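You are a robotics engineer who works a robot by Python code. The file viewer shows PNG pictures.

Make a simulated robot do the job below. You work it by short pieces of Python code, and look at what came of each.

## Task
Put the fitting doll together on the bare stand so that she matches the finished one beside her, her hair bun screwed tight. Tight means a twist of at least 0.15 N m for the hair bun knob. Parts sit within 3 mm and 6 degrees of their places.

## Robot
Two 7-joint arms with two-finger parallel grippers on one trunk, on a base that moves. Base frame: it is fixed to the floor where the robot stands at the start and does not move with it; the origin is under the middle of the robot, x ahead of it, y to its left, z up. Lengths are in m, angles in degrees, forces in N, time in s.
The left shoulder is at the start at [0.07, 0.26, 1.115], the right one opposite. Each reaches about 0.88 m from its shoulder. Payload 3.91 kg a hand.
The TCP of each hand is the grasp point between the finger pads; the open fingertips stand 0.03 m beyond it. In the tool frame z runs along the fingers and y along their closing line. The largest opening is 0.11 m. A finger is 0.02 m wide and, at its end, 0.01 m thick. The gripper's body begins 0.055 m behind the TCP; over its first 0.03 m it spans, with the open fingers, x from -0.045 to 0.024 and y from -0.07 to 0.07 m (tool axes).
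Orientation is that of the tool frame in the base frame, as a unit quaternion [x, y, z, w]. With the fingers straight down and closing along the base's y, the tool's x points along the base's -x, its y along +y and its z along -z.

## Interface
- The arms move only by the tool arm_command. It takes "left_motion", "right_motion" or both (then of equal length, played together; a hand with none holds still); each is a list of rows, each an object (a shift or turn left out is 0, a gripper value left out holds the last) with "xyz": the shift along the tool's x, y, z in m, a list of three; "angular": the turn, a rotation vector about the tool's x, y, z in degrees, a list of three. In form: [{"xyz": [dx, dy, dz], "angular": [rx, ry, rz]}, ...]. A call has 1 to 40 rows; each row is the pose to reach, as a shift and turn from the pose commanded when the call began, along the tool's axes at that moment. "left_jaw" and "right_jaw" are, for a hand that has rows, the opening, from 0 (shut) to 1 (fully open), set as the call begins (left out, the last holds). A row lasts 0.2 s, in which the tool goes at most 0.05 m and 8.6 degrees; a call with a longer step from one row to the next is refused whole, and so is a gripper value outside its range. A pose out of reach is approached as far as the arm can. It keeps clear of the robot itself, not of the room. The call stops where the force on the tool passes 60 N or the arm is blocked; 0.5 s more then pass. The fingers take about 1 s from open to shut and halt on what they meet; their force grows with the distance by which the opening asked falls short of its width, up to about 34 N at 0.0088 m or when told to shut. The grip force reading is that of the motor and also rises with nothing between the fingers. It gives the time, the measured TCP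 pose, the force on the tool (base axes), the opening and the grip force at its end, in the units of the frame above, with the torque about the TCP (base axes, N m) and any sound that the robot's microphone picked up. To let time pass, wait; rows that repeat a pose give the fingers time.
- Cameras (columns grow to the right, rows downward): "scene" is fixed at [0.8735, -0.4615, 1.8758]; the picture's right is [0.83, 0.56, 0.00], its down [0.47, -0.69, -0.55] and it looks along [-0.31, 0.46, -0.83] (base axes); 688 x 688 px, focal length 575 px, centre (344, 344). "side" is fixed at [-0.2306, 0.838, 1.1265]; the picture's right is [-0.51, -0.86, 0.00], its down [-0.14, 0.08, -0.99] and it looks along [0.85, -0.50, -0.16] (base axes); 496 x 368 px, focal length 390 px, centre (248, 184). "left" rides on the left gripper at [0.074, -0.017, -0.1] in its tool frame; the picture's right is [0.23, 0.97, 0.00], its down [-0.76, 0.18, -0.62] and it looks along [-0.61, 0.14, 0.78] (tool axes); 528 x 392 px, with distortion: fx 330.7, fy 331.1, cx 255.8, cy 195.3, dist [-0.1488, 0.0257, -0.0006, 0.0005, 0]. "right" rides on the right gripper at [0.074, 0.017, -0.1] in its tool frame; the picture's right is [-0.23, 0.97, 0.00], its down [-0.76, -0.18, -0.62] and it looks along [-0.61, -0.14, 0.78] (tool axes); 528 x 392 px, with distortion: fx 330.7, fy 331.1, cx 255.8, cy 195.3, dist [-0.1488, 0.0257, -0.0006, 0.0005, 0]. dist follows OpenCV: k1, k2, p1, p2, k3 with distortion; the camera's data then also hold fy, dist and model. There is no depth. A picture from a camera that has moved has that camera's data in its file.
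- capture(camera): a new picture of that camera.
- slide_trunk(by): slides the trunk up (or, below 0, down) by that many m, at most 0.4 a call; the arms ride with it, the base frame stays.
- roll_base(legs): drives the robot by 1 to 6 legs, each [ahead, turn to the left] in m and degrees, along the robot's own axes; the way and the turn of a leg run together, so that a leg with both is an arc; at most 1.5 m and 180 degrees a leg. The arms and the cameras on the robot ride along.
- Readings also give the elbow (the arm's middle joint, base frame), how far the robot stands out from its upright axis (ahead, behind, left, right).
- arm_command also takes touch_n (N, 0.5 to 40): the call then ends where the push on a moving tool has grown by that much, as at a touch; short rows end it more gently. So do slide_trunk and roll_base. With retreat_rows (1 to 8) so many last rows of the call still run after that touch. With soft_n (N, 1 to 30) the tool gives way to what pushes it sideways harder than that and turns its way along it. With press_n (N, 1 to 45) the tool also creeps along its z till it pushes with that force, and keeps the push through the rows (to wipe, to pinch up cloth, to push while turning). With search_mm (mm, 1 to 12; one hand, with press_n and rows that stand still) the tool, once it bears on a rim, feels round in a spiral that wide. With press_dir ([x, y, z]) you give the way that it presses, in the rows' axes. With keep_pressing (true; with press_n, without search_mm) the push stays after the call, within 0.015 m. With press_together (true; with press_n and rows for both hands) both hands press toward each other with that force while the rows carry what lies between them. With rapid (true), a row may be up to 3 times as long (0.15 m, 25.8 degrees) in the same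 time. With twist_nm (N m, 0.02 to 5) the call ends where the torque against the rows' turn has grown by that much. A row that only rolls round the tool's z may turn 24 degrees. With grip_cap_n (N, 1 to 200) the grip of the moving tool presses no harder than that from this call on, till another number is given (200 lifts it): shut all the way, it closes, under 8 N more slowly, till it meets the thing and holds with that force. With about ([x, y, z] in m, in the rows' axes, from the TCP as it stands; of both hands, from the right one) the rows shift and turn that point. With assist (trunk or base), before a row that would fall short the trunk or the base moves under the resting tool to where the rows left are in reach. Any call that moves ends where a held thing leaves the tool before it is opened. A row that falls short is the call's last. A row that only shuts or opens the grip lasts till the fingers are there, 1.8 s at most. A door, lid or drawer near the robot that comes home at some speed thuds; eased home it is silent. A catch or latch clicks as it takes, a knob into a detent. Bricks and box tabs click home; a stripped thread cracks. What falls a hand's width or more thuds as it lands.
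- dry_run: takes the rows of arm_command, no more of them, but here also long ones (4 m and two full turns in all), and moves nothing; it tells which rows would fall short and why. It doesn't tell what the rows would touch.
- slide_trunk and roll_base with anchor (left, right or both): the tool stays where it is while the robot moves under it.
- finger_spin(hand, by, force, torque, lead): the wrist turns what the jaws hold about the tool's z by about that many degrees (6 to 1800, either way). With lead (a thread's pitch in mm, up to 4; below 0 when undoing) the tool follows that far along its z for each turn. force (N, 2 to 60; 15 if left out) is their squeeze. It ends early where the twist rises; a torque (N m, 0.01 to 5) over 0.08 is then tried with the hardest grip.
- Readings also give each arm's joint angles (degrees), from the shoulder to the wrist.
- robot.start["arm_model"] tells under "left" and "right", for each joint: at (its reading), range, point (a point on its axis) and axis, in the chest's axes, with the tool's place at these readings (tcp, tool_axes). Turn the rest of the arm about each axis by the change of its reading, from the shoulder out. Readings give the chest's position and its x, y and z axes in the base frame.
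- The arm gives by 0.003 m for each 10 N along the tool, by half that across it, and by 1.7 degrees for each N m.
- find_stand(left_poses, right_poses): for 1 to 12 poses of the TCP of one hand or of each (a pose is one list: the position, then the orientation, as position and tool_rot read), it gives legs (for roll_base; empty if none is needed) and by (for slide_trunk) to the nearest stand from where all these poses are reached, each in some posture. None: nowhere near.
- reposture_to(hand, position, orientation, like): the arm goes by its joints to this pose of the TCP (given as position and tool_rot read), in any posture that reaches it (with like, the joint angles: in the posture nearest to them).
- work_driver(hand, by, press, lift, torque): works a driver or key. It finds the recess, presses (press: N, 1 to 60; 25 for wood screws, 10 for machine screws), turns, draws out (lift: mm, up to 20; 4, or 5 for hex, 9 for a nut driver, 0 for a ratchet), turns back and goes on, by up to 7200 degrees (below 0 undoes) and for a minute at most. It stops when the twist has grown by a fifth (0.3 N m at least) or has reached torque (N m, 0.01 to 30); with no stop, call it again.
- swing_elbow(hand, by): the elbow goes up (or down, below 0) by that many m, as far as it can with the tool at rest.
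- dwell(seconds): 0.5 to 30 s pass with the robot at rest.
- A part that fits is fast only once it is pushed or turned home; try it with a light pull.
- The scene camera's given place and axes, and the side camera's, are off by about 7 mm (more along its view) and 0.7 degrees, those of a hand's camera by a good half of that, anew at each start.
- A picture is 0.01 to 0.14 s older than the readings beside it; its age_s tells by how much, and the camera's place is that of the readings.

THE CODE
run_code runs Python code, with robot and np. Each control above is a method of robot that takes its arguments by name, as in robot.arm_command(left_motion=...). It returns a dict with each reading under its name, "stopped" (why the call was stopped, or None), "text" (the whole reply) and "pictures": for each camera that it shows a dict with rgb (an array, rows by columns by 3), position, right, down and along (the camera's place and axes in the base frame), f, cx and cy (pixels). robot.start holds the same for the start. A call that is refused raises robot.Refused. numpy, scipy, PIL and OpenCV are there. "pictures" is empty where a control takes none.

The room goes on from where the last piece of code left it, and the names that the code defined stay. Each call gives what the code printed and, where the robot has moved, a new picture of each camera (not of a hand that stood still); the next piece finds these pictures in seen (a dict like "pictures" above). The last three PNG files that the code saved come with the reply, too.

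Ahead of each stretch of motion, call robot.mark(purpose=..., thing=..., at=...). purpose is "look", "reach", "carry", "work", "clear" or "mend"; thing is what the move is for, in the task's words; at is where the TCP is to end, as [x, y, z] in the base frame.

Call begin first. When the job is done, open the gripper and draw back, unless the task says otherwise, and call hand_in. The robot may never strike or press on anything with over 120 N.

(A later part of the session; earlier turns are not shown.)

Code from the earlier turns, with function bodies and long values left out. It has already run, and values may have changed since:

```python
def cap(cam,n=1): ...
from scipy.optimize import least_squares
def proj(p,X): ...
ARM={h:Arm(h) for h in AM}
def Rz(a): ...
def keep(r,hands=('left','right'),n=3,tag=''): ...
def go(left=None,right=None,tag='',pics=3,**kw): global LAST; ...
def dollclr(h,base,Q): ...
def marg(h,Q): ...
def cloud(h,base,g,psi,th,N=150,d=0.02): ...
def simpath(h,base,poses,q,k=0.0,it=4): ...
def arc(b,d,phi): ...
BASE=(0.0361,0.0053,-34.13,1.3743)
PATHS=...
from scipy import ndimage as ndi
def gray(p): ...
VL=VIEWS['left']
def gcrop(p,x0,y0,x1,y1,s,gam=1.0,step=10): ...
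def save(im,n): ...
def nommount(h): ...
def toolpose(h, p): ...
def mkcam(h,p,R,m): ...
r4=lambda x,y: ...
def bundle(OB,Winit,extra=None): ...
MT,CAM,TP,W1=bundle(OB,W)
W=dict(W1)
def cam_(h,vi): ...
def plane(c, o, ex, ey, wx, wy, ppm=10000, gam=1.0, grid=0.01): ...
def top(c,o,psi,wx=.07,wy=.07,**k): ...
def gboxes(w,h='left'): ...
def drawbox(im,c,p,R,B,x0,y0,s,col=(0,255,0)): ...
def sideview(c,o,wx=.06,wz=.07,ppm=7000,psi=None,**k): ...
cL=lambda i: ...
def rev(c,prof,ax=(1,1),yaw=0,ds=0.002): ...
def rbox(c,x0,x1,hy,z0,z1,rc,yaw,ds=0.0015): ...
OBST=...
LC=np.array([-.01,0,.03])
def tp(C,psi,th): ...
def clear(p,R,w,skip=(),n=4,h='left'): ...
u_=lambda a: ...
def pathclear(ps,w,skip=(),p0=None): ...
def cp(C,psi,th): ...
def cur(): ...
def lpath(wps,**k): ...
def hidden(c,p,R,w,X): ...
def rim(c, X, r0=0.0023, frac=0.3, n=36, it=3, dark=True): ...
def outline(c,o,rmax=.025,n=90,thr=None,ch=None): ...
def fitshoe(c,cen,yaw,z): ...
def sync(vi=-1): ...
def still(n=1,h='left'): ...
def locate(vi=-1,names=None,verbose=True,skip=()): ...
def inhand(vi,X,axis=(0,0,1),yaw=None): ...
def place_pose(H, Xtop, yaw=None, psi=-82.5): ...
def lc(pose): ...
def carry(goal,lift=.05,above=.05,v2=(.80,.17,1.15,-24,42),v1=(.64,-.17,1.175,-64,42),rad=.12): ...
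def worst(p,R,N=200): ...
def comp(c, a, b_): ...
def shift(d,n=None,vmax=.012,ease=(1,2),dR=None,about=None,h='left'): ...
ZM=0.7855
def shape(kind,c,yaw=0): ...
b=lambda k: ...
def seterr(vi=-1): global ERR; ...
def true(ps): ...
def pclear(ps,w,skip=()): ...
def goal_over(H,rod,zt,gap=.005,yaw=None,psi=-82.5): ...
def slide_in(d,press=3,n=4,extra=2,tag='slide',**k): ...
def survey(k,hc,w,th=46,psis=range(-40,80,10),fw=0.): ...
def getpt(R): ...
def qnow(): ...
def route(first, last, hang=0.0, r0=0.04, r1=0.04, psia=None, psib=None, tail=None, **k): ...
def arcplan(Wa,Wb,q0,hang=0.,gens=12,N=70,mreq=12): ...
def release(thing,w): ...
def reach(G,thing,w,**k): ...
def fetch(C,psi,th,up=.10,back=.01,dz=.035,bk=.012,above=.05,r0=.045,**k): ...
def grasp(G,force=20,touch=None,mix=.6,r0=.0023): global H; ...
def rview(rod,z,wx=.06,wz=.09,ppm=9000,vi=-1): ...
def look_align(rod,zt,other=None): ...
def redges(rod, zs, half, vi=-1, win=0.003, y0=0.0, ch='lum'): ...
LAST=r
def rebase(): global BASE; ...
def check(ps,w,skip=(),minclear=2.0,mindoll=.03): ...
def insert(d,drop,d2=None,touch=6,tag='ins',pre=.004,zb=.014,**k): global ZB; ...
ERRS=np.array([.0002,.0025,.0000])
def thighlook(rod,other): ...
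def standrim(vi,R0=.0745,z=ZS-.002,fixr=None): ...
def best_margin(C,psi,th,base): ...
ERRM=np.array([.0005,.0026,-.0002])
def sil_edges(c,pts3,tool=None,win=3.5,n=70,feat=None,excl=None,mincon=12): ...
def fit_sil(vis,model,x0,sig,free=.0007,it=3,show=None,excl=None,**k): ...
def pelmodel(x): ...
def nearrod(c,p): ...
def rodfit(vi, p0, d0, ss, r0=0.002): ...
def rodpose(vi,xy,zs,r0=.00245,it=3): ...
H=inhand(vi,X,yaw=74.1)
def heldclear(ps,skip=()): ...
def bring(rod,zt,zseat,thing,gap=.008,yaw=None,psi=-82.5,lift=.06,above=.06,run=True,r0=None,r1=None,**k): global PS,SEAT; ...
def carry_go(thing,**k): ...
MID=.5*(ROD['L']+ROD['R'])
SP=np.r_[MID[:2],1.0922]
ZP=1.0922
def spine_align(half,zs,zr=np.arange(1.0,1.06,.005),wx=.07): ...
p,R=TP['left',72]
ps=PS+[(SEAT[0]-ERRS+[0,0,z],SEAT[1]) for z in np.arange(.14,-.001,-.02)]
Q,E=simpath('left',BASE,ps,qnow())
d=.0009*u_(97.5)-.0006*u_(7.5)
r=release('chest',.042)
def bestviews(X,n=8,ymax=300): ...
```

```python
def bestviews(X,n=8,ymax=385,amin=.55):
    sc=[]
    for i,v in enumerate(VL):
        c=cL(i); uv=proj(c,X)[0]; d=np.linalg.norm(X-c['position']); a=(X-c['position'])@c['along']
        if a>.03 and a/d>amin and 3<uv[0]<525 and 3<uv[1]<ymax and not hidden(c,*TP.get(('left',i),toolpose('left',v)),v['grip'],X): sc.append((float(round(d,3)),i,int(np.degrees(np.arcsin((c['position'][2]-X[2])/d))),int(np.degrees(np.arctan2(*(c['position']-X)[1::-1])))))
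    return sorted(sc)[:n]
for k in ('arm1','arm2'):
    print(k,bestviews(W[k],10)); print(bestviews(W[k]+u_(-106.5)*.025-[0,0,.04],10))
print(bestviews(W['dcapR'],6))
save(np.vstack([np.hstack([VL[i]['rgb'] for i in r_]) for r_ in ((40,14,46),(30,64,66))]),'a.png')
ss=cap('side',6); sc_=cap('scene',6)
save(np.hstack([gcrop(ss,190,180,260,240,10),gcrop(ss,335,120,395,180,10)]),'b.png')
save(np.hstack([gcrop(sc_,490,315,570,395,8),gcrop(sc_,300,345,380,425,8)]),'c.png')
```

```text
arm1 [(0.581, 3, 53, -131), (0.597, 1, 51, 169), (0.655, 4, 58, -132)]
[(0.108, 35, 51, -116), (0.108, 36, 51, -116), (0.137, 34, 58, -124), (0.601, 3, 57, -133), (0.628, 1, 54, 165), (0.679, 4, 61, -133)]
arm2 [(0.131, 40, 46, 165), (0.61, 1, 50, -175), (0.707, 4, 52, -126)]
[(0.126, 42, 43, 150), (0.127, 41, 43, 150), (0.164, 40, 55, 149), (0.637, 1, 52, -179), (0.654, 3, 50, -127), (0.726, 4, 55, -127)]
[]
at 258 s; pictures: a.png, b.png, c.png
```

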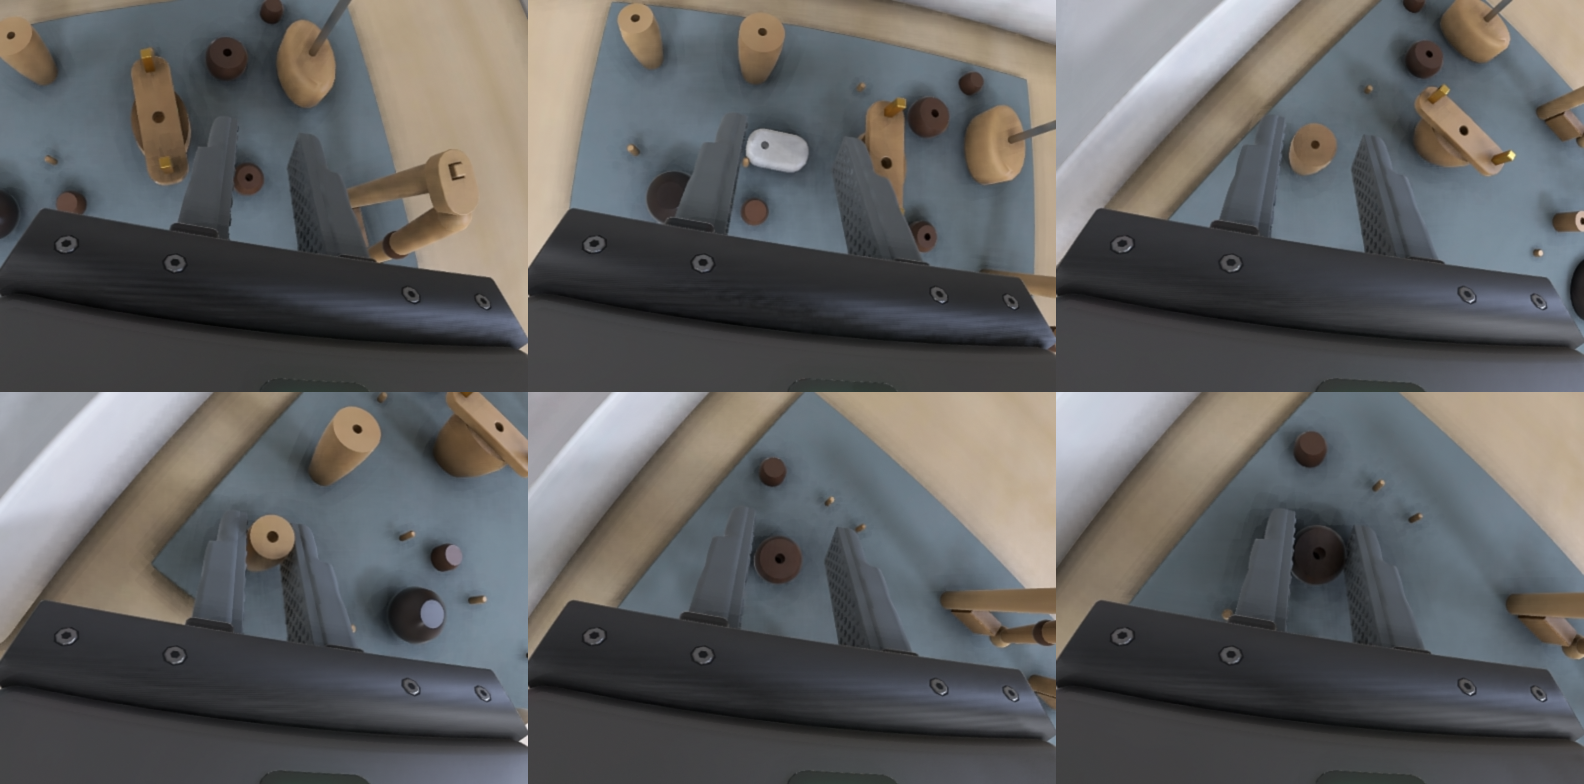

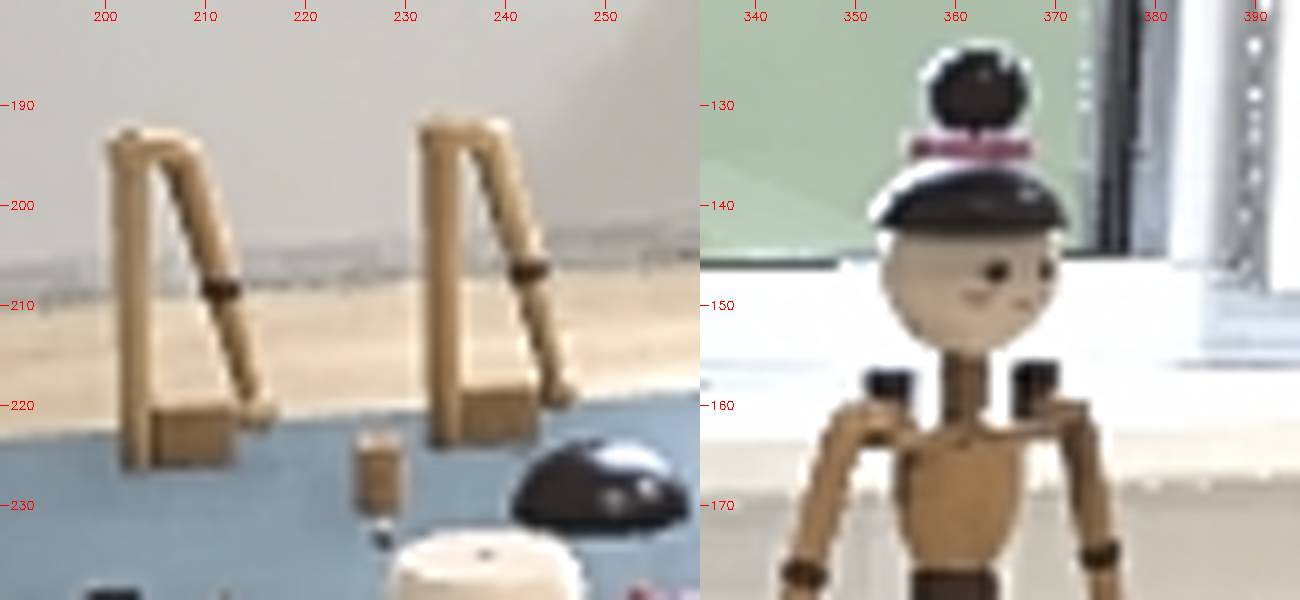

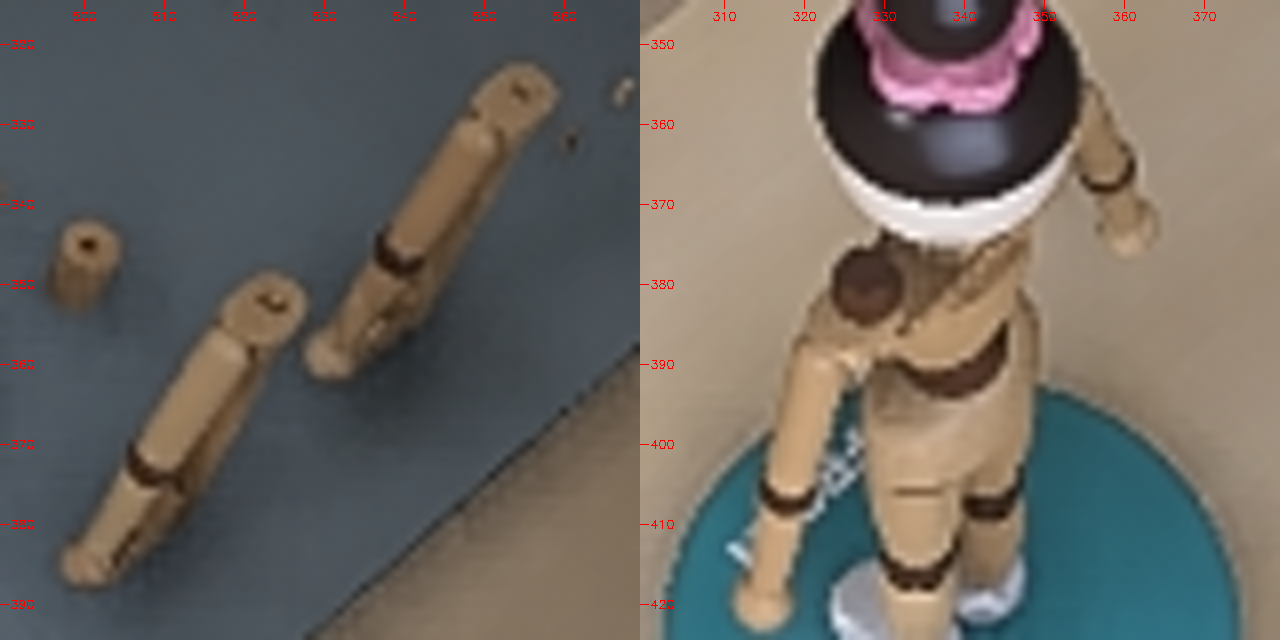

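```python
c=cL(40)
save(np.hstack([gcrop(VL[40],345,135,495,275,6),top(c,W['arm2'],73.5,.05,.07,ppm=12000,grid=.005)]),'a.png')
print(np.degrees(ARM['left'].lim).round().tolist())
PINF=np.r_[MID[:2],.9955]+u_(-82.5)*.027; PINN=np.r_[MID[:2],.9955]+u_(97.5)*.027
def mapm(C,base,psis,ths):
    print('     ',*['%4d'%p for p in psis])
    for th in ths: print('%4d '%th,*['%4s'%(best_margin(C,p,th,base) or '.') for p in psis])
psis=list(range(-180,180,20))
print('far pin'); mapm(PINF+[0,0,.02],BASE,psis,(0,10,20,30,40,50))
print('arm1'); mapm(W['arm1']-[0,0,.005],BASE,psis,(0,10,20,30,40,50))
print('arm2'); mapm(W['arm2']-[0,0,.005],BASE,psis,(0,10,20,30,40,50))
```

```text
[[-66.0, 170.0], [-23.0, 147.0], [-147.0, 147.0], [2.0, 144.0], [-84.0, 84.0], [-115.0, 115.0], [-172.0, 172.0]]
far pin
      -180 -160 -140 -120 -100  -80  -60  -40  -20    0   20   40   60   80  100  120  140  160
   0     .    .    .    .    .    .    .    .    .    .    .    .    .    .    .    .    .    .
  10     .    .    .    .    .    .    .    .    .    .    .    .    .    .    .    .    .    .
  20     .    .    .    2    5    5    3    .    .    .    .    .    .    .    .    .    .    .
  30     .    .    4   12   16   15   11    4    .    .    .    .    .    .    .    .    .    .
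  40     .    .   10   20   24   22   17   10    3    .    .    .    .    .    .    .    .    .
  50     .    .   14   25   29   28   22   14    5    .    .    .    .    .    .    .    .    .
arm1
      -180 -160 -140 -120 -100  -80  -60  -40  -20    0   20   40   60   80  100  120  140  160
   0    27   28   29   30   30   28   30   13   28   17   26   28   29   28   28   30   25   30
  10     .    8   15   25   27   29   30   28   32   33   35   31   33   32   28   26   19   12
  20     .    .    .    .    8   29   34   45   43   38   35   35   34   33   26    .    .    .
  30     .    .    .    .    .   21   46   50   56   51   41   39   34   31   16    .    .    .
  40     .    .    .    .    .   10   47   63   68   60   54   43   35   30    .    .    .    .
  50     .    .    .    .    .    .   44   63   66   61   58   44   32   26    .    .    .    .
arm2
      -180 -160 -140 -120 -100  -80  -60  -40  -20    0   20   40   60   80  100  120  140  160
   0     .    .    .    .    .    .    .    .    .    .    .    .    .    .    .    .    .    .
  10     .    .    .    .    .    .    .    .   14   22   13   22   12    .    .    .    .    .
  20     .    .    .    .    .    .    .   27   34   37   38   34   36   12    .    .    .    .
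  30     .    .    .    .    .    .    .   37   46   52   47   50   41   24    .    .    .    .
  40     .    .    .    .    .    .    .   36   55   63   59   50   44   22    .    .    .    .
  50     .    .    .    .    .    .    .   38   58   67   69   55   44    .    .    .    .    .
at 258 s; pictures: a.png
```

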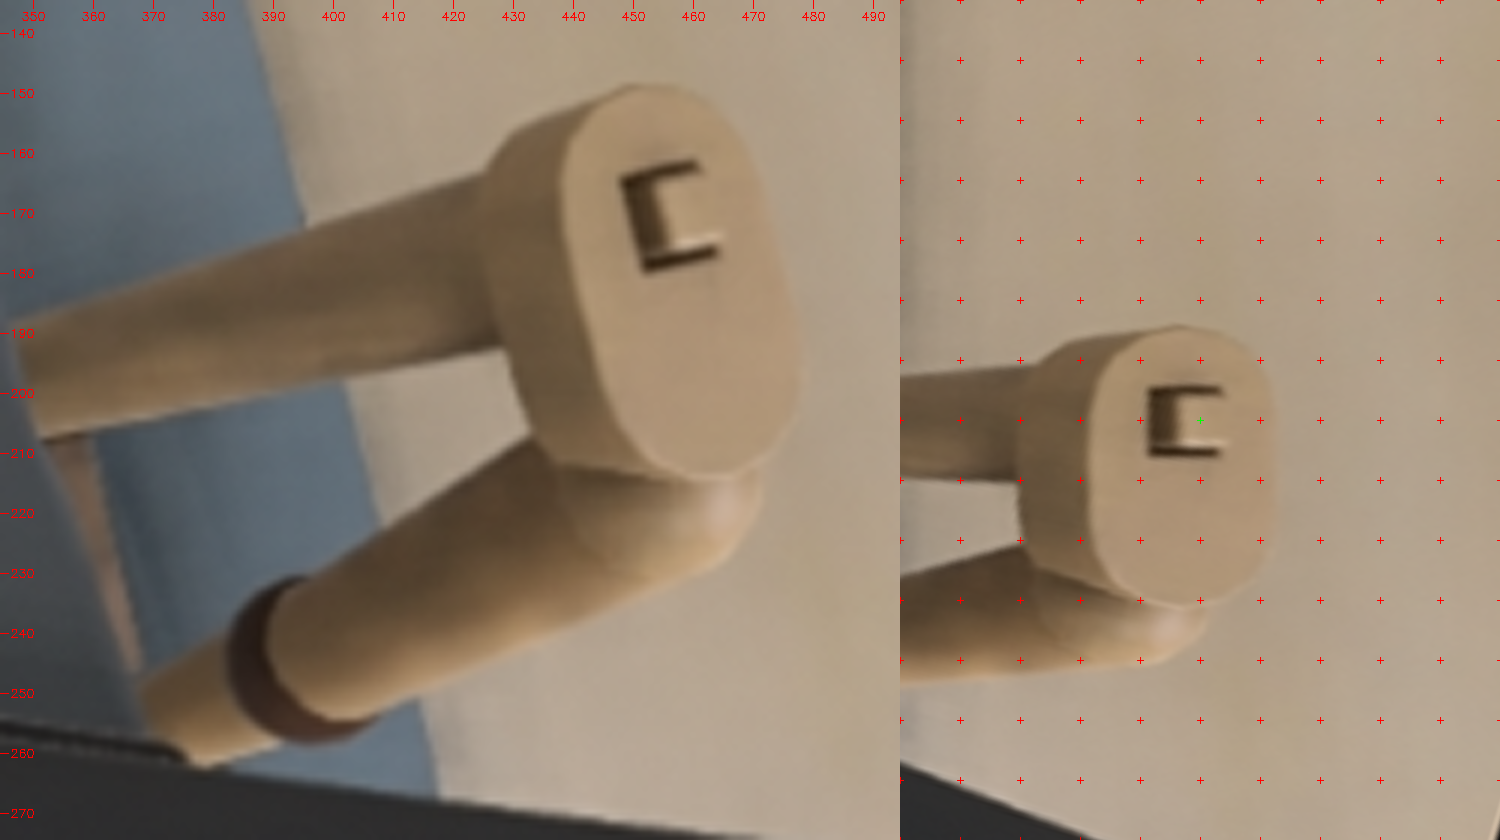

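```python
def bm(h,C,psi,th,base,N=50):
    Q=cloud(h,base,tp(C,psi,th)[0],psi,th,N,d=0)
    if not len(Q): return None
    m=marg(h,Q); dc=dollclr(h,base,Q); ok=dc>.03
    return int(m[ok].max()) if ok.any() else -1
BUN=np.r_[MID[:2],1.095]
print('trunk, arm1 pick psi=-106.5 th 30,36,42,46 | far pin -82.5/46 | right bun th0 | left bun th0')
for z in (1.42,1.37,1.3,1.25,1.2,1.15,1.1,1.0):
    B_=(*BASE[:3],z)
    print(z,[bm('left',W['arm1']-[0,0,.005],-106.5,th,B_) for th in (30,36,42,46)],bm('left',PINF+[0,0,.02],-82.5,46,B_),[bm('right',BUN,p,0,B_) for p in (-60,0,60)],bm('left',BUN,-60,0,B_))
for d in (.04,.08):
  for ph in (0,10,20):
    for z in (1.37,1.25,1.15):
        B_=(*arc(BASE[:3],d,ph),z)
        print(d,ph,z,np.round(B_,3),[bm('left',W['arm1']-[0,0,.005],-106.5,th,B_) for th in (36,42,46)],bm('left',PINF+[0,0,.02],-82.5,46,B_))
print(LAST['text'])
```

```text
trunk, arm1 pick psi=-106.5 th 30,36,42,46 | far pin -82.5/46 | right bun th0 | left bun th0
1.42 [None, None, None, None] 25 [18, 17, 4] None
1.37 [None, None, None, None] 26 [14, 16, 20] None
1.3 [None, None, None, None] 26 [16, 7, 19] None
1.25 [12, None, None, None] 26 [3, 8, 18] None
1.2 [4, 8, None, None] 26 [14, 7, 8] None
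1.15 [1, 7, 10, None] 25 [11, 8, 13] None
1.1 [5, 8, 9, 8] 25 [2, 3, 7] None
1.0 [16, 11, 3, 1] 23 [None, None, None] None
0.04 0 1.37 [  0.069  -0.018 -34.125   1.37 ] [None, None, None] 28
0.04 0 1.25 [  0.069  -0.018 -34.125   1.25 ] [8, 13, None] 27
0.04 0 1.15 [  0.069  -0.018 -34.125   1.15 ] [2, 9, 2] 26
0.04 10 1.37 [  0.071  -0.015 -24.125   1.37 ] [None, None, None] 15
0.04 10 1.25 [  0.071  -0.015 -24.125   1.25 ] [11, None, None] 14
0.04 10 1.15 [  0.071  -0.015 -24.125   1.15 ] [2, 4, 8] 14
0.04 20 1.37 [  0.072  -0.012 -14.125   1.37 ] [None, None, None] 1
0.04 20 1.25 [  0.072  -0.012 -14.125   1.25 ] [None, None, None] 1
0.04 20 1.15 [  0.072  -0.012 -14.125   1.15 ] [None, None, None] 1
0.08 0 1.37 [  0.102  -0.04  -34.125   1.37 ] [15, None, None] 27
0.08 0 1.25 [  0.102  -0.04  -34.125   1.25 ] [9, 8, 21] 26
0.08 0 1.15 [  0.102  -0.04  -34.125   1.15 ] [16, 11, 7] 25
0.08 10 1.37 [  0.106  -0.034 -24.125   1.37 ] [None, None, None] 16
0.08 10 1.25 [  0.106  -0.034 -24.125   1.25 ] [8, 13, 15] 15
0.08 10 1.15 [  0.106  -0.034 -24.125   1.15 ] [9, 15, 0] 14
0.08 20 1.37 [  0.109  -0.028 -14.125   1.37 ] [None, None, None] 4
0.08 20 1.25 [  0.109  -0.028 -14.125   1.25 ] [11, None, None] 2
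0.08 20 1.15 [  0.109  -0.028 -14.125   1.15 ] [6, 9, 11] 2
time_s: 258.1
left_position: [0.4685, -0.4191, 0.9957]
left_tool_rot: [0.706, -0.622, 0.255, 0.225]
left_wrist_force: [-0.1, 0.6, 0.7]
left_mean force: [0.55, -0.28, 0.36]
left_ft_torque: [0.01, 0.0, -0.01]
left_grip_width: 0.0425
left_gripper_force: 0.0
left_joint angles: [76.6, 2.0, -103.6, 76.7, -34.2, -24.2, -75.7]
left_elbow: [0.5339, -0.0391, 1.2713]
right_position: [0.3279, -0.4065, 0.9636]
right_tool_rot: [0.422, -0.519, 0.575, -0.471]
right_wrist_force: [0.3, 0.4, 0.4]
right_mean force: [0.1, -0.39, 0.18]
right_ft_torque: [-0.02, -0.02, -0.01]
right_grip_width: 0.1099
right_gripper_force: 0.0
right_joint angles: [-6.6, 27.2, -40.0, 101.9, 23.4, 10.4, -70.8]
right_elbow: [-0.1504, -0.3689, 1.0219]
left joints allow a turn about the tool's z of: [130.0, -230.0]
trunk travel left (down, up): [-0.878, 0.062]
robot x, y, heading: [0.0331, 0.0037, -34.0]
stands out: [0.638, 0.284, 0.324, 0.496]
chest position: [0.0344, 0.006, 1.3672]
chest axes: [[0.8278, -0.5611, -0.0002], [0.5611, 0.8278, 0.0002], [0.0, -0.0002, 1.0]]
at 258 s; pictures: none, as the robot has not moved
```

```python
W['arm2']=W['arm2']+u_(163.5)*.0012
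def armshape(top_,yaw):   # top_: top centre of the square hole; the arm hangs towards yaw
    c=np.array(top_,float)-[0,0,.006]; o=[rbox(c,-.008,.0155,.0078,0,.006,.0077,yaw)]
    for u in np.linspace(0,1,32): o.append(rev(c+Rz(yaw)@[.0165+.023*u,0,-.087*u-.001],[(-.003,.0066),(.003,.0066)],ds=.003))
    return np.vstack(o)
OBST['arm2']=armshape(W['arm2'],-106.5); OBST['arm1']=armshape(W['arm1'],-106.5)
ERR=ERRS.copy()
G=dict(k='arm2',C=W['arm2']-u_(73.5)*.008-[0,0,.006],psi=73.5,th=38,w=.027,yaw=-106.5,fov=.05)
print(clear(*tp(G['C'],73.5,38),.027))
ps=fetch(G['C'],73.5,38,up=.11,back=.05,dz=.03,bk=.008,above=.05,mreq=14)
if check(ps,.042):
    robot.mark(purpose='reach',thing='arm',at=[float(x) for x in tp(G['C'],73.5,38)[0]])
    r=go(ps,tag='prearm2',pics=4); locate(); seterr(); keep(r,['right'],3,'away')
    c=cam_('left',len(VL)-1); save(top(c,W['arm2'],73.5,.05,.06,ppm=14000,grid=.005),'a.png'); save(rview(SP,.99,.11,.11,7000),'b.png')
```

```text
[(5.7, 'arm2', 2), (7.6, 'post2', 5), (45.7, 'arm1', 1), (51.7, 'post1', 1)]
arc [  0.73  -0.19   1.15 -59.32  39.34   0.84   0.15   1.12  -6.81  32.69] cost 1.77 pen 0.687
33 rows; margin 3.0 err 0.0025 doll: arm 0.112 hand 100.7 end [ 67.  36. -83.   5. -61. -32. -17.] [((6.9, 2), 'S_chest'), ((18.6, 2), 'S_pelvis'), ((23.7, 2), 'S_waist'), ((28.3, 5), 'arm2')] every row is in reach
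t 265.4 stopped None
left pos [0.8667, 0.3243, 0.9485] -cmd mm [-0.1  2.1 -0.6] rot err [-0.05  0.15 -0.13] F [0.5, -0.1, 0.0] T [0.0, 0.02, -0.04] grip 0.0425 0.1 j [67.4, 36.9, -86.4, 7.1, -62.6, -29.4, -13.3]
  >> left joints allow a turn about the tool's z of: [150.0, -190.0]
view 76 shift [0. 0. 0.] [0. 0. 0.] true-cmd [-0.6  2.5 -1. ] [-0.23  0.11 -0.28] {}
at 265 s; pictures: scene, left, side, a.png, b.png
```

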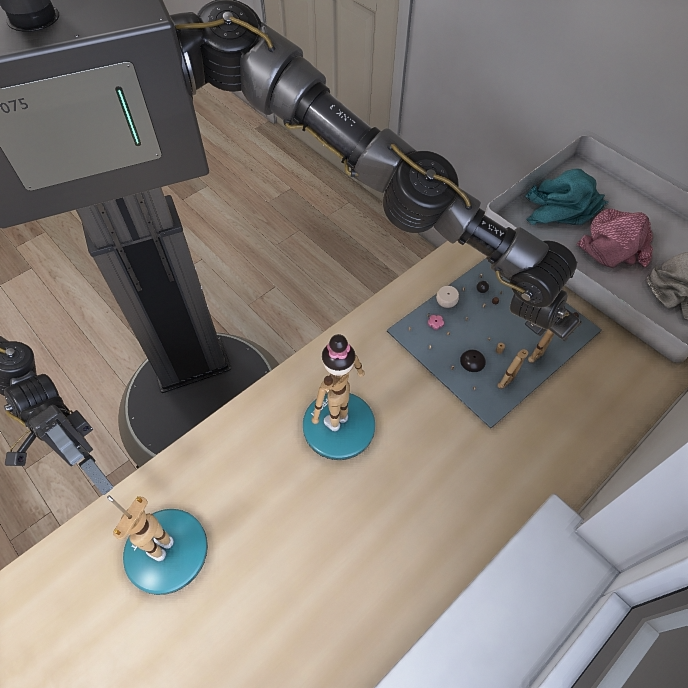

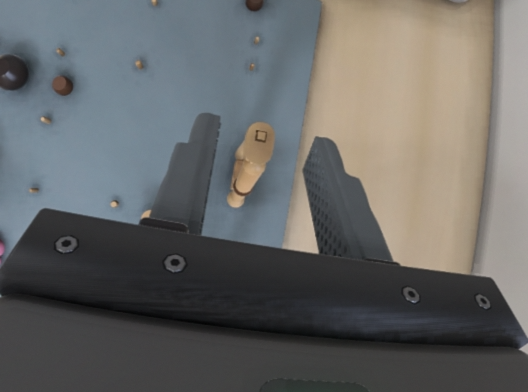

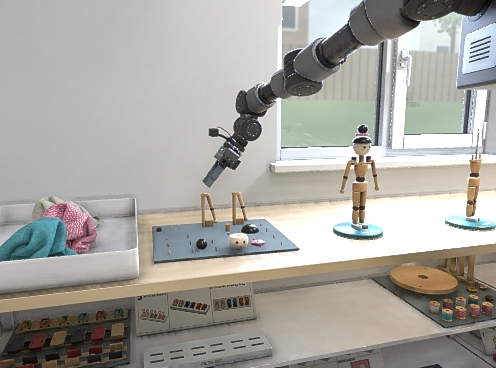

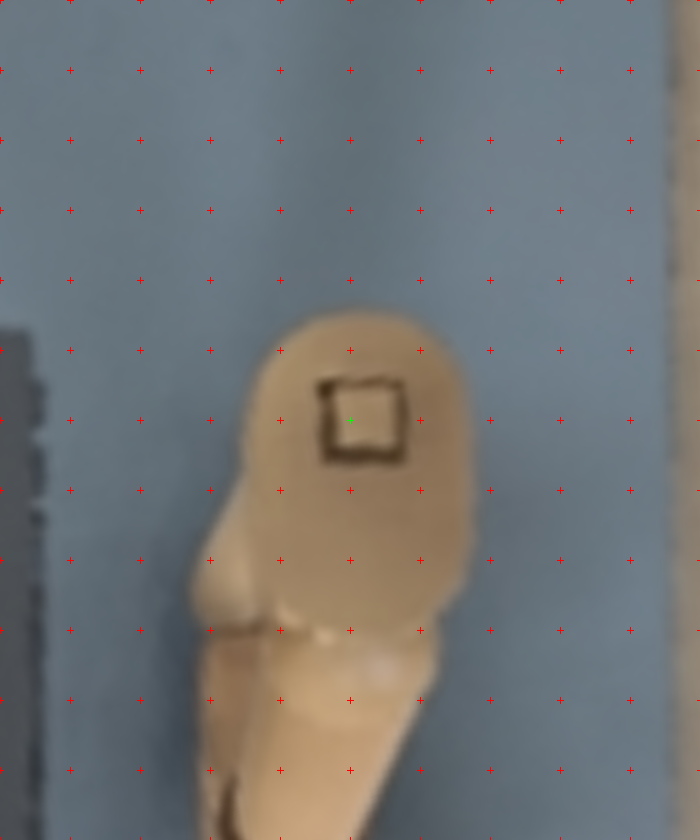

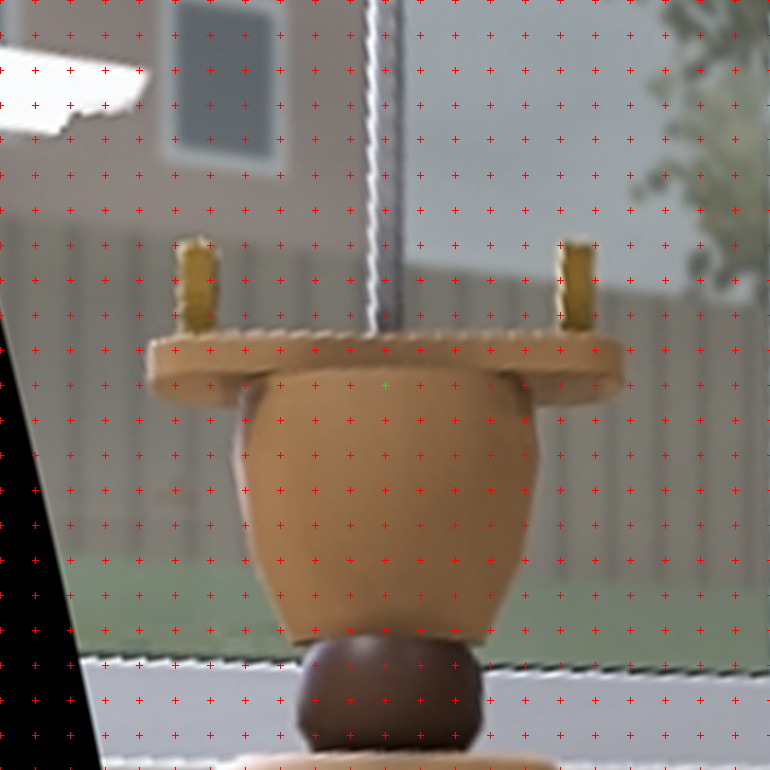

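```python
W['arm2']=W['arm2']+u_(-16.5)*.001-[0,0,.0012]; OBST['arm2']=armshape(W['arm2'],-106.5)
G['C']=W['arm2']-u_(73.5)*.008-[0,0,.006]
def approach(G,touch=None,mix=.6):
    e=mix*ERR+(1-mix)*ERRM; C=np.array(G['C']); c0=cur()
    ps=lpath([cp(C-e+(c0[0]-C+e)*[.25,.25,.4],G['psi'],G['th']),cp(C-e,G['psi'],G['th'])],rad=.012,vmax=.012,ease=(1.5,3))
    pc=pclear(ps,G['w']); print(len(ps),pc)
    if pc[0][0][0]<G.get('minclear',1.5): print('NOT RUN'); return False
    kw={'left_jaw':G['w']/.11} if abs(G['w']-LAST['left_grip_width'])>.0032 else {}
    if touch: kw['touch_n']=touch
    r=go(ps,tag='at'+G['k'],pics=4,**kw); locate(); return not r['stopped']
approach(G,mix=.8)
c=cam_('left',len(VL)-1); save(top(c,W['arm2'],73.5,.05,.05,ppm=16000,grid=.005),'a.png')
p,R=TP['left',len(VL)-1]; print('corner - hole',((p+R@LC-W['arm2'])@Rz(73.5)*1000).round(1))
```

```text
5 [((5.4, 5), 'arm2'), ((8.0, 5), 'post2'), ((44.3, 1), 'arm1'), ((50.4, 1), 'post1')]
t 266.7 stopped None
left pos [0.8709, 0.3316, 0.9189] -cmd mm [0.  1.9 0.4] rot err [-0.15  0.34 -0.17] F [-0.5, 0.0, -0.5] T [0.0, 0.0, 0.0] grip 0.0273 0.0 j [60.0, 38.5, -53.3, 7.1, -43.9, -51.0, -39.6]
  >> left joints allow a turn about the tool's z of: [130.0, -210.0]
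view 77 shift [0. 0. 0.] [0. 0. 0.] true-cmd [0.4 2.5 0.2] [-0.09  0.2  -0.17] {}
corner - hole [-7.8 -0.7 -5.1]
at 267 s; pictures: scene, left, side, a.png
```

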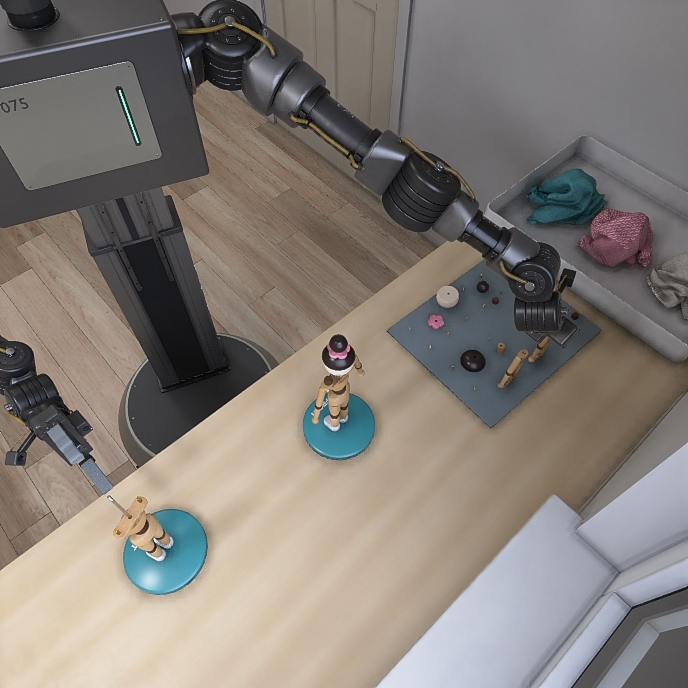

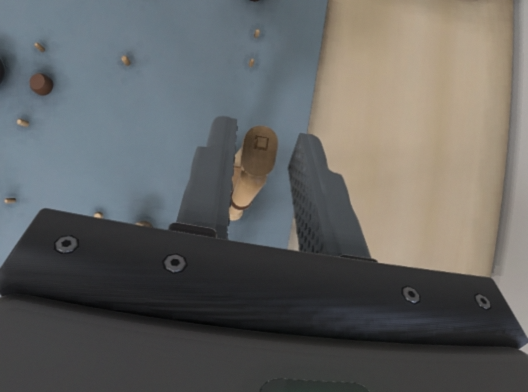

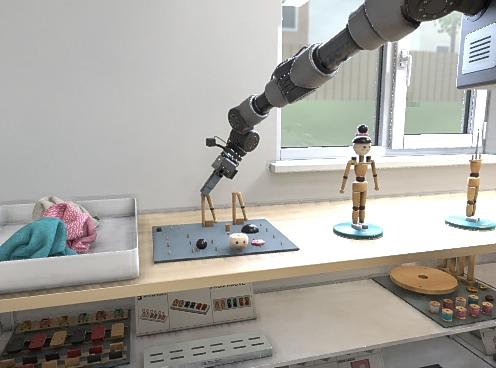

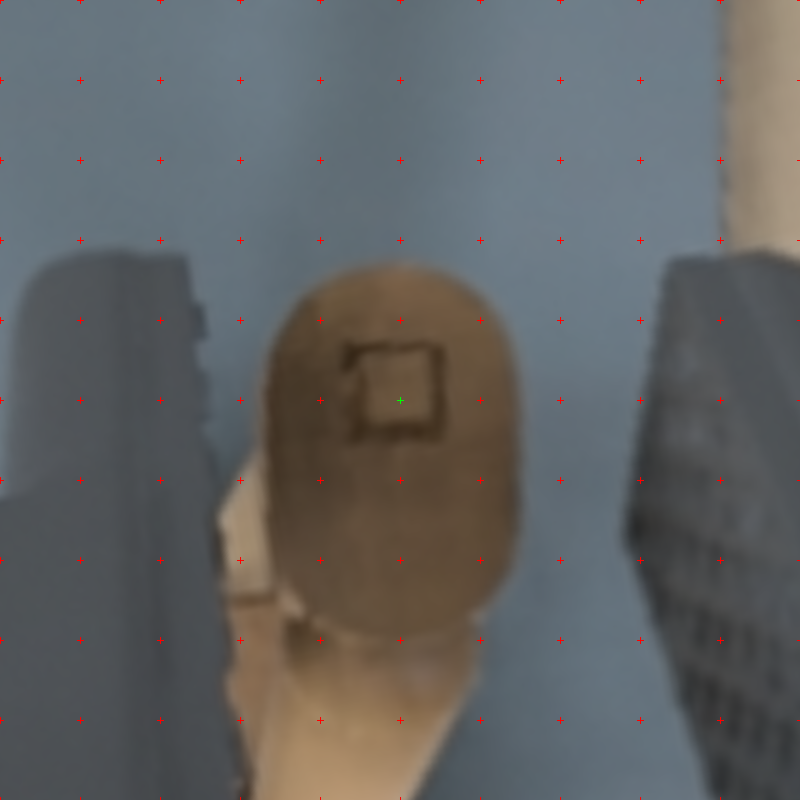

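```python
r=go(still(),tag='griparm2',left_jaw=0,grip_cap_n=20,pics=6); locate(); seterr(); vi=len(VL)-1
c=cam_('left',vi); save(top(c,W['arm2'],73.5,.04,.04,ppm=22000,grid=.005,gam=.7),'a.png')
def tabfit(c,X,yaw,show=None,z=None):
    # outline of the tab's top face: half width hw, 8 mm inward and 15.5 mm outward of the hole, round ends
    X=np.array(X,float); im=c['rgbf']; x=np.array([0,0,0,.008,.0235])
    def outl(x):
        hw=x[3]; L=x[4]-2*hw; a=np.radians(np.arange(100,261,10)); P=[np.c_[hw*np.cos(a),hw*np.sin(a)]]; N=[np.c_[np.cos(a),np.sin(a)]]
        for s in (-1,1):
            t=np.linspace(0,1,8); P.append(np.c_[t*L,np.full(8,s*hw)]); N.append(np.tile([0,s],(8,1)))
            a=s*np.radians(np.arange(60,90,10)); P.append(np.c_[L+hw*np.cos(a),hw*np.sin(a)]); N.append(np.c_[np.cos(a),np.sin(a)])
        R2=Rz(yaw+x[2])[:2,:2]; return np.vstack(P)@R2.T+X[:2]+x[:2],np.vstack(N)@R2.T
    for it in range(3):
        P,N=outl(x); E=[];ok=[]
        for p,n in zip(P,N):
            t=np.linspace(-.0013,.0013,53); uv=proj(c,np.c_[p+t[:,None]*n,np.full(53,X[2])]); I=np.array([ndi.map_coordinates(im[...,j],[uv[:,1],uv[:,0]],order=3) for j in range(3)])
            g=np.linalg.norm(ndi.gaussian_filter1d(I,2,axis=1,order=1,mode='nearest'),axis=0); j=g.argmax(); sel=(np.abs(np.arange(53)-j)<12)&(g>.5*g[j]); E.append(p+n*(t[sel]*g[sel]).sum()/g[sel].sum()); ok.append(3<j<49)
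        E=np.array(E); ok=np.array(ok)
        def f(x): P,N=outl(x); return np.r_[((E-P)*N).sum(1)[ok]/1e-4,(x[4]-.0235)/.0005]
        s=least_squares(f,x,loss='cauchy',x_scale=[.001,.001,1,.001,.001]); x=s.x
    print('tab: centre',(x[:2]*1000).round(2),'yaw',round(yaw+x[2],2),'width',round(x[3]*2000,2),'len',round(x[4]*1000,2),'med',np.median(np.abs(s.fun)).round(2))
    return np.r_[X[:2]+x[:2],X[2]],yaw+x[2],x[3]*2
for i in (76,77,78): Xh,yw,wd=tabfit(cam_('left',i),W['arm2'],-106.5)
p,R=TP['left',vi]; print(R.T@(Xh-p))
```

```text
t 267.7 stopped None
left pos [0.8705, 0.3315, 0.9187] -cmd mm [-0.4  1.8  0.2] rot err [-0.15  0.34 -0.17] F [-1.1, -1.2, 1.5] T [-0.02, 0.0, 0.0] grip 0.0155 19.0 j [59.9, 38.4, -53.1, 7.0, -43.7, -51.0, -39.8]
  >> left joints allow a turn about the tool's z of: [130.0, -210.0]
view 78 shift [0. 0. 0.] [0. 0. 0.] true-cmd [-0.   2.5 -0. ] [-0.08  0.24 -0.16] {}
tab: centre [-0.17 -0.13] yaw -107.33 width 16.34 len 24.38 med 0.83
tab: centre [-0.29  0.71] yaw -106.63 width 15.91 len 23.88 med 0.52
tab: centre [ 0.34 -0.29] yaw -100.67 width 16.54 len 25.64 med 1.33
[-0.0006  0.0001  0.0307]
at 268 s; pictures: scene, left, side, a.png
```

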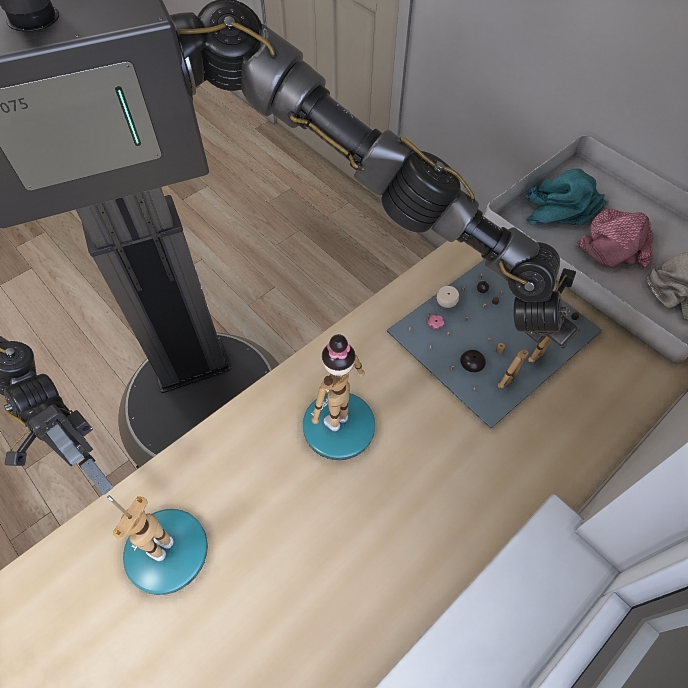

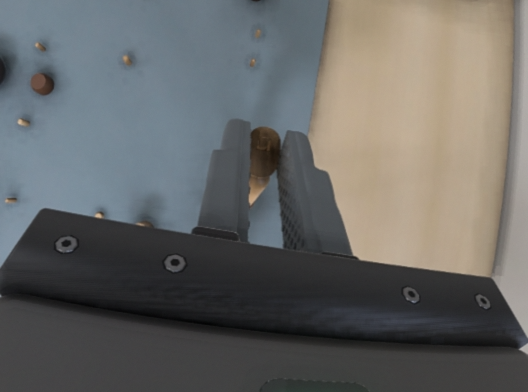

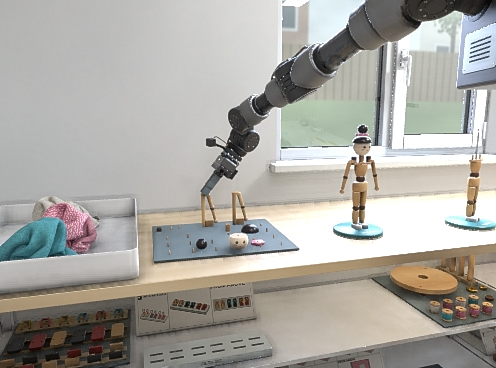

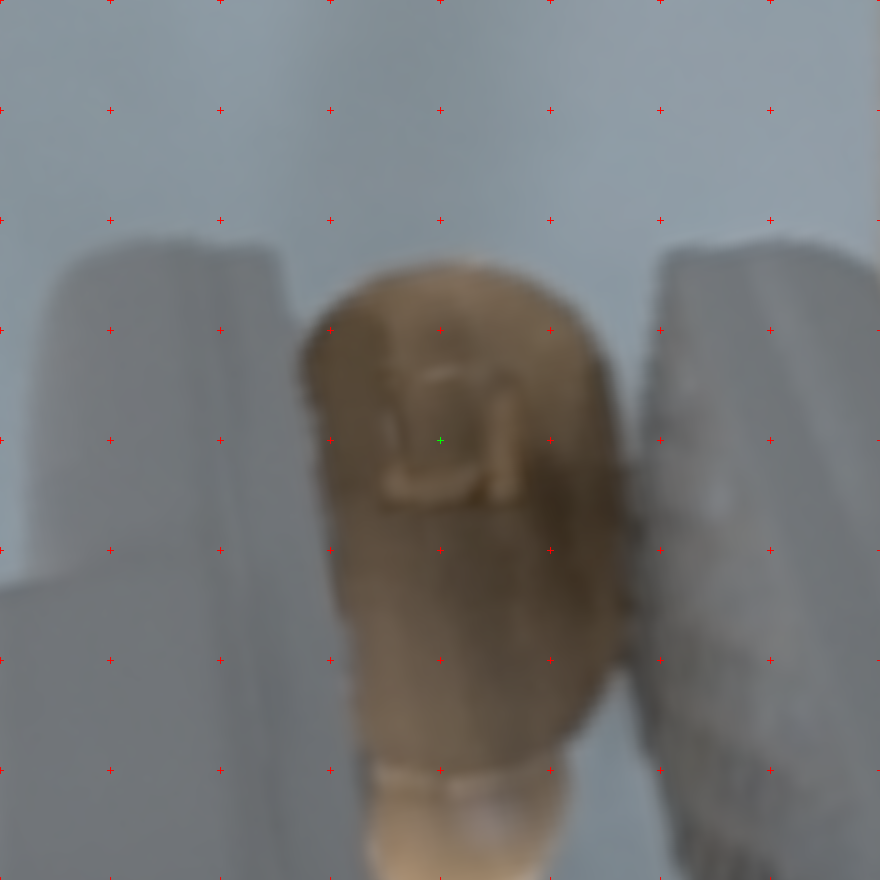

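```python
X=W['arm2']+u_(-16.5)*.0005+u_(73.5)*.00015; H=inhand(78,X,yaw=73.5); H.update(len=.006,k='arm2',w=.0155,hang=.095)
p,R=TP['left',78]; H['pts']=(armshape(X,-106.5)-p)@R; OBST.pop('arm2'); print(H['top'])
c=cam_('left',75); save(top(c,np.r_[MID[:2],.9952],-82.5,.04,.09,ppm=10000,grid=.005),'a.png')
ZPIN=1.0112; PN=np.r_[MID[:2]+u_(97.5)[:2]*.0273,ZPIN]
goal=goal_over(H,PN,ZPIN,.006,277.5); SEAT=place_pose(H,[PN[0],PN[1],.9952+H['len']],277.5); print('seat',clear(*SEAT,.022))
c0=cur(); g=lc(goal)
first=[(c0[0]+[0,0,.035],c0[1]),cp([.80,.29,1.03],55,38)]
PS=route(first,[(g[0]+[0,0,.05]+u_(97.5)*.012,g[1]),(g[0]+[0,0,.022],g[1]),g],hang=.095,r0=.08,r1=.035,mreq=14)
print(heldclear(PS)); check(PS,.016)
Q,E=simpath('left',BASE,PS,qnow()); print(marg('left',Q).round(),np.degrees(Q[::3]).round())
```

```text
[-0.0003  0.0002  0.0309]
seat [(3.7, 'S_chest', 5), (20.6, 'S_pelvis', 5), (50.6, 'S_waist', 5), (80.7, 'rodL', 5)]
arc [  0.84   0.15   1.18 -14.32  38.47   0.73  -0.1    1.18 -51.41  43.68] cost 2.13 pen 1.11
[(np.float64(5.7), 'post2'), (np.float64(6.2), 'S_chest'), (np.float64(17.4), 'S_pelvis'), (np.float64(28.2), 'arm1'), (np.float64(30.4), 'post1'), (np.float64(40.1), 'S_thighL')]
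32 rows; margin 0.0 err 0.0 doll: arm 0.132 hand 93.7 end [  86.    5. -107.   90.  -40.  -24.  -62.] [((10.8, 5), 'S_chest'), ((12.5, 2), 'post2'), ((19.2, 2), 'S_pelvis'), ((57.0, 1), 'arm1')] every row is in reach
[ 8. 17.  6.  0.  0.  0.  1.  3.  5.  7. 10. 13. 16. 18. 21. 23. 25. 28. 30. 29. 29. 29. 30. 31. 33. 36. 37. 34. 30. 28. 28. 28.] [[  62.   40.  -60.   10.  -52.  -48.  -30.]
 [  76.   58.  -93.   65.  -84.  -37.   17.]
 [  98.   63. -115.   92.  -83.  -34.   17.]
 [ 105.   69. -112.  101.  -77.  -34.   -8.]
 [ 109.   71. -108.  104.  -68.  -27.  -33.]
 [ 110.   67. -106.  109.  -61.  -21.  -47.]
 [ 106.   58. -105.  114.  -53.  -22.  -51.]
 [ 102.   44. -104.  115.  -50.  -25.  -50.]
 [  97.   28. -104.  111.  -48.  -26.  -50.]
 [  93.   11. -104.   99.  -46.  -24.  -55.]
 [  87.    5. -107.   90.  -40.  -24.  -62.]]
at 268 s; pictures: scene, side, a.png
```

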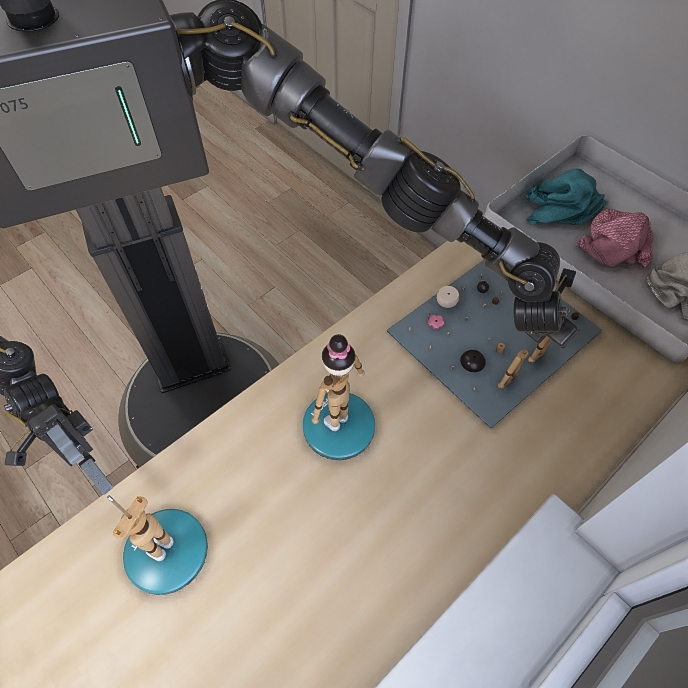

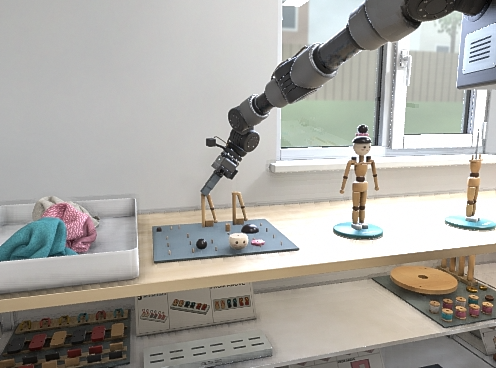

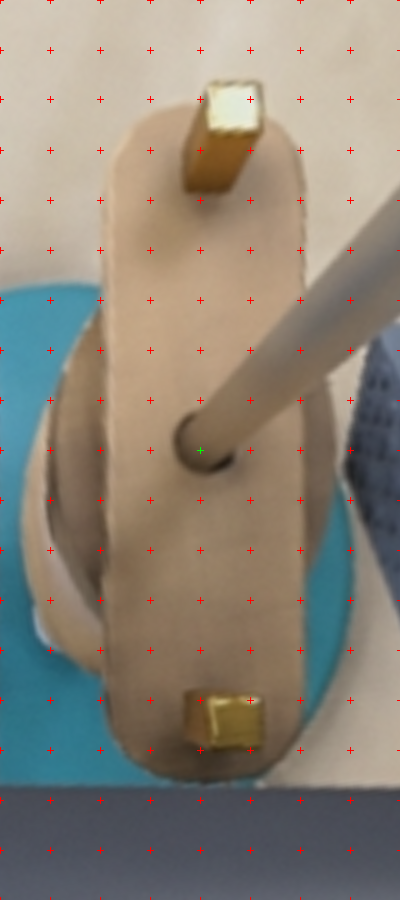

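```python
def route(first,last,hang=0.,r0=.04,r1=.04,psia=None,psib=None,tail=None,ease=(3,4.5),rf=.02,rl=.015,**k):
    a,b_=first[-1],last[0]; qa=simpath('left',BASE,lpath(first,vmax=.02),qnow())[0][-1]
    pa,pb=list(getpt(a[1])),list(getpt(b_[1]))
    if psia is not None: pa[0]=psia
    if psib is not None: pb[0]=psib
    v1,v2=arcplan([*a[0],*pa],[*b_[0],*pb],qa,hang,**k)
    w=first+[cp(v1[:3],*v1[3:]),cp(v2[:3],*v2[3:])]+last
    return lpath(w,rad=[rf]*(len(first)-1)+[r0,.3,.3,r1]+[rl]*(len(last)-2),ease=ease)
for via in (([.83,.31,1.0],40,36),([.82,.30,1.02],25,36),([.84,.31,1.01],35,34)):
    first=[(c0[0]+[0,0,.04],c0[1]),cp(*via)]
    ps=route(first,[(g[0]+[0,0,.055]+u_(97.5)*.012,g[1]),(g[0]+[0,0,.025],g[1]),g],hang=.095,r0=.08,r1=.035,mreq=12,ease=(5,4.5))
    Q,E=simpath('left',BASE,ps,qnow()); print(via,len(ps),marg('left',Q).round(),heldclear(ps)[:4],dollclr('left',BASE,Q).min()); PATHS[str(via[1])]=ps
    print(np.round([(lc(x)[0]-c0[0])*1000 for x in ps[:5]]).tolist())
```

```text
arc [  0.84   0.15   1.18 -27.08  43.22   0.73  -0.1    1.18 -67.29  41.24] cost 1.18 pen 0.148
([0.83, 0.31, 1.0], 40, 36) 35 [ 7. 11. 18. 13.  9.  8.  6.  6.  9. 11. 13. 15. 17. 19. 21. 22. 21. 18. 17. 16. 16. 16. 15. 15. 14. 14. 14. 14. 14. 15. 17. 20. 24. 26. 27.] [(np.float64(2.5), 'post2'), (np.float64(6.2), 'S_chest'), (np.float64(17.4), 'S_pelvis'), (np.float64(31.8), 'arm1')] 0.07592660074072058
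Traceback (most recent call last):
  File "code118", line 12, in <module>
    Q,E=simpath('left',BASE,ps,qnow()); print(via,len(ps),marg('left',Q).round(),heldclear(ps)[:4],dollclr('left',BASE,Q).min()); PATHS[str(via[1])]=ps
                                                                                                                                  ~~~~~^^^^^^^^^^^^^
TypeError: list indices must be integers or slices, not str
at 268 s; pictures: none, as the robot has not moved
```

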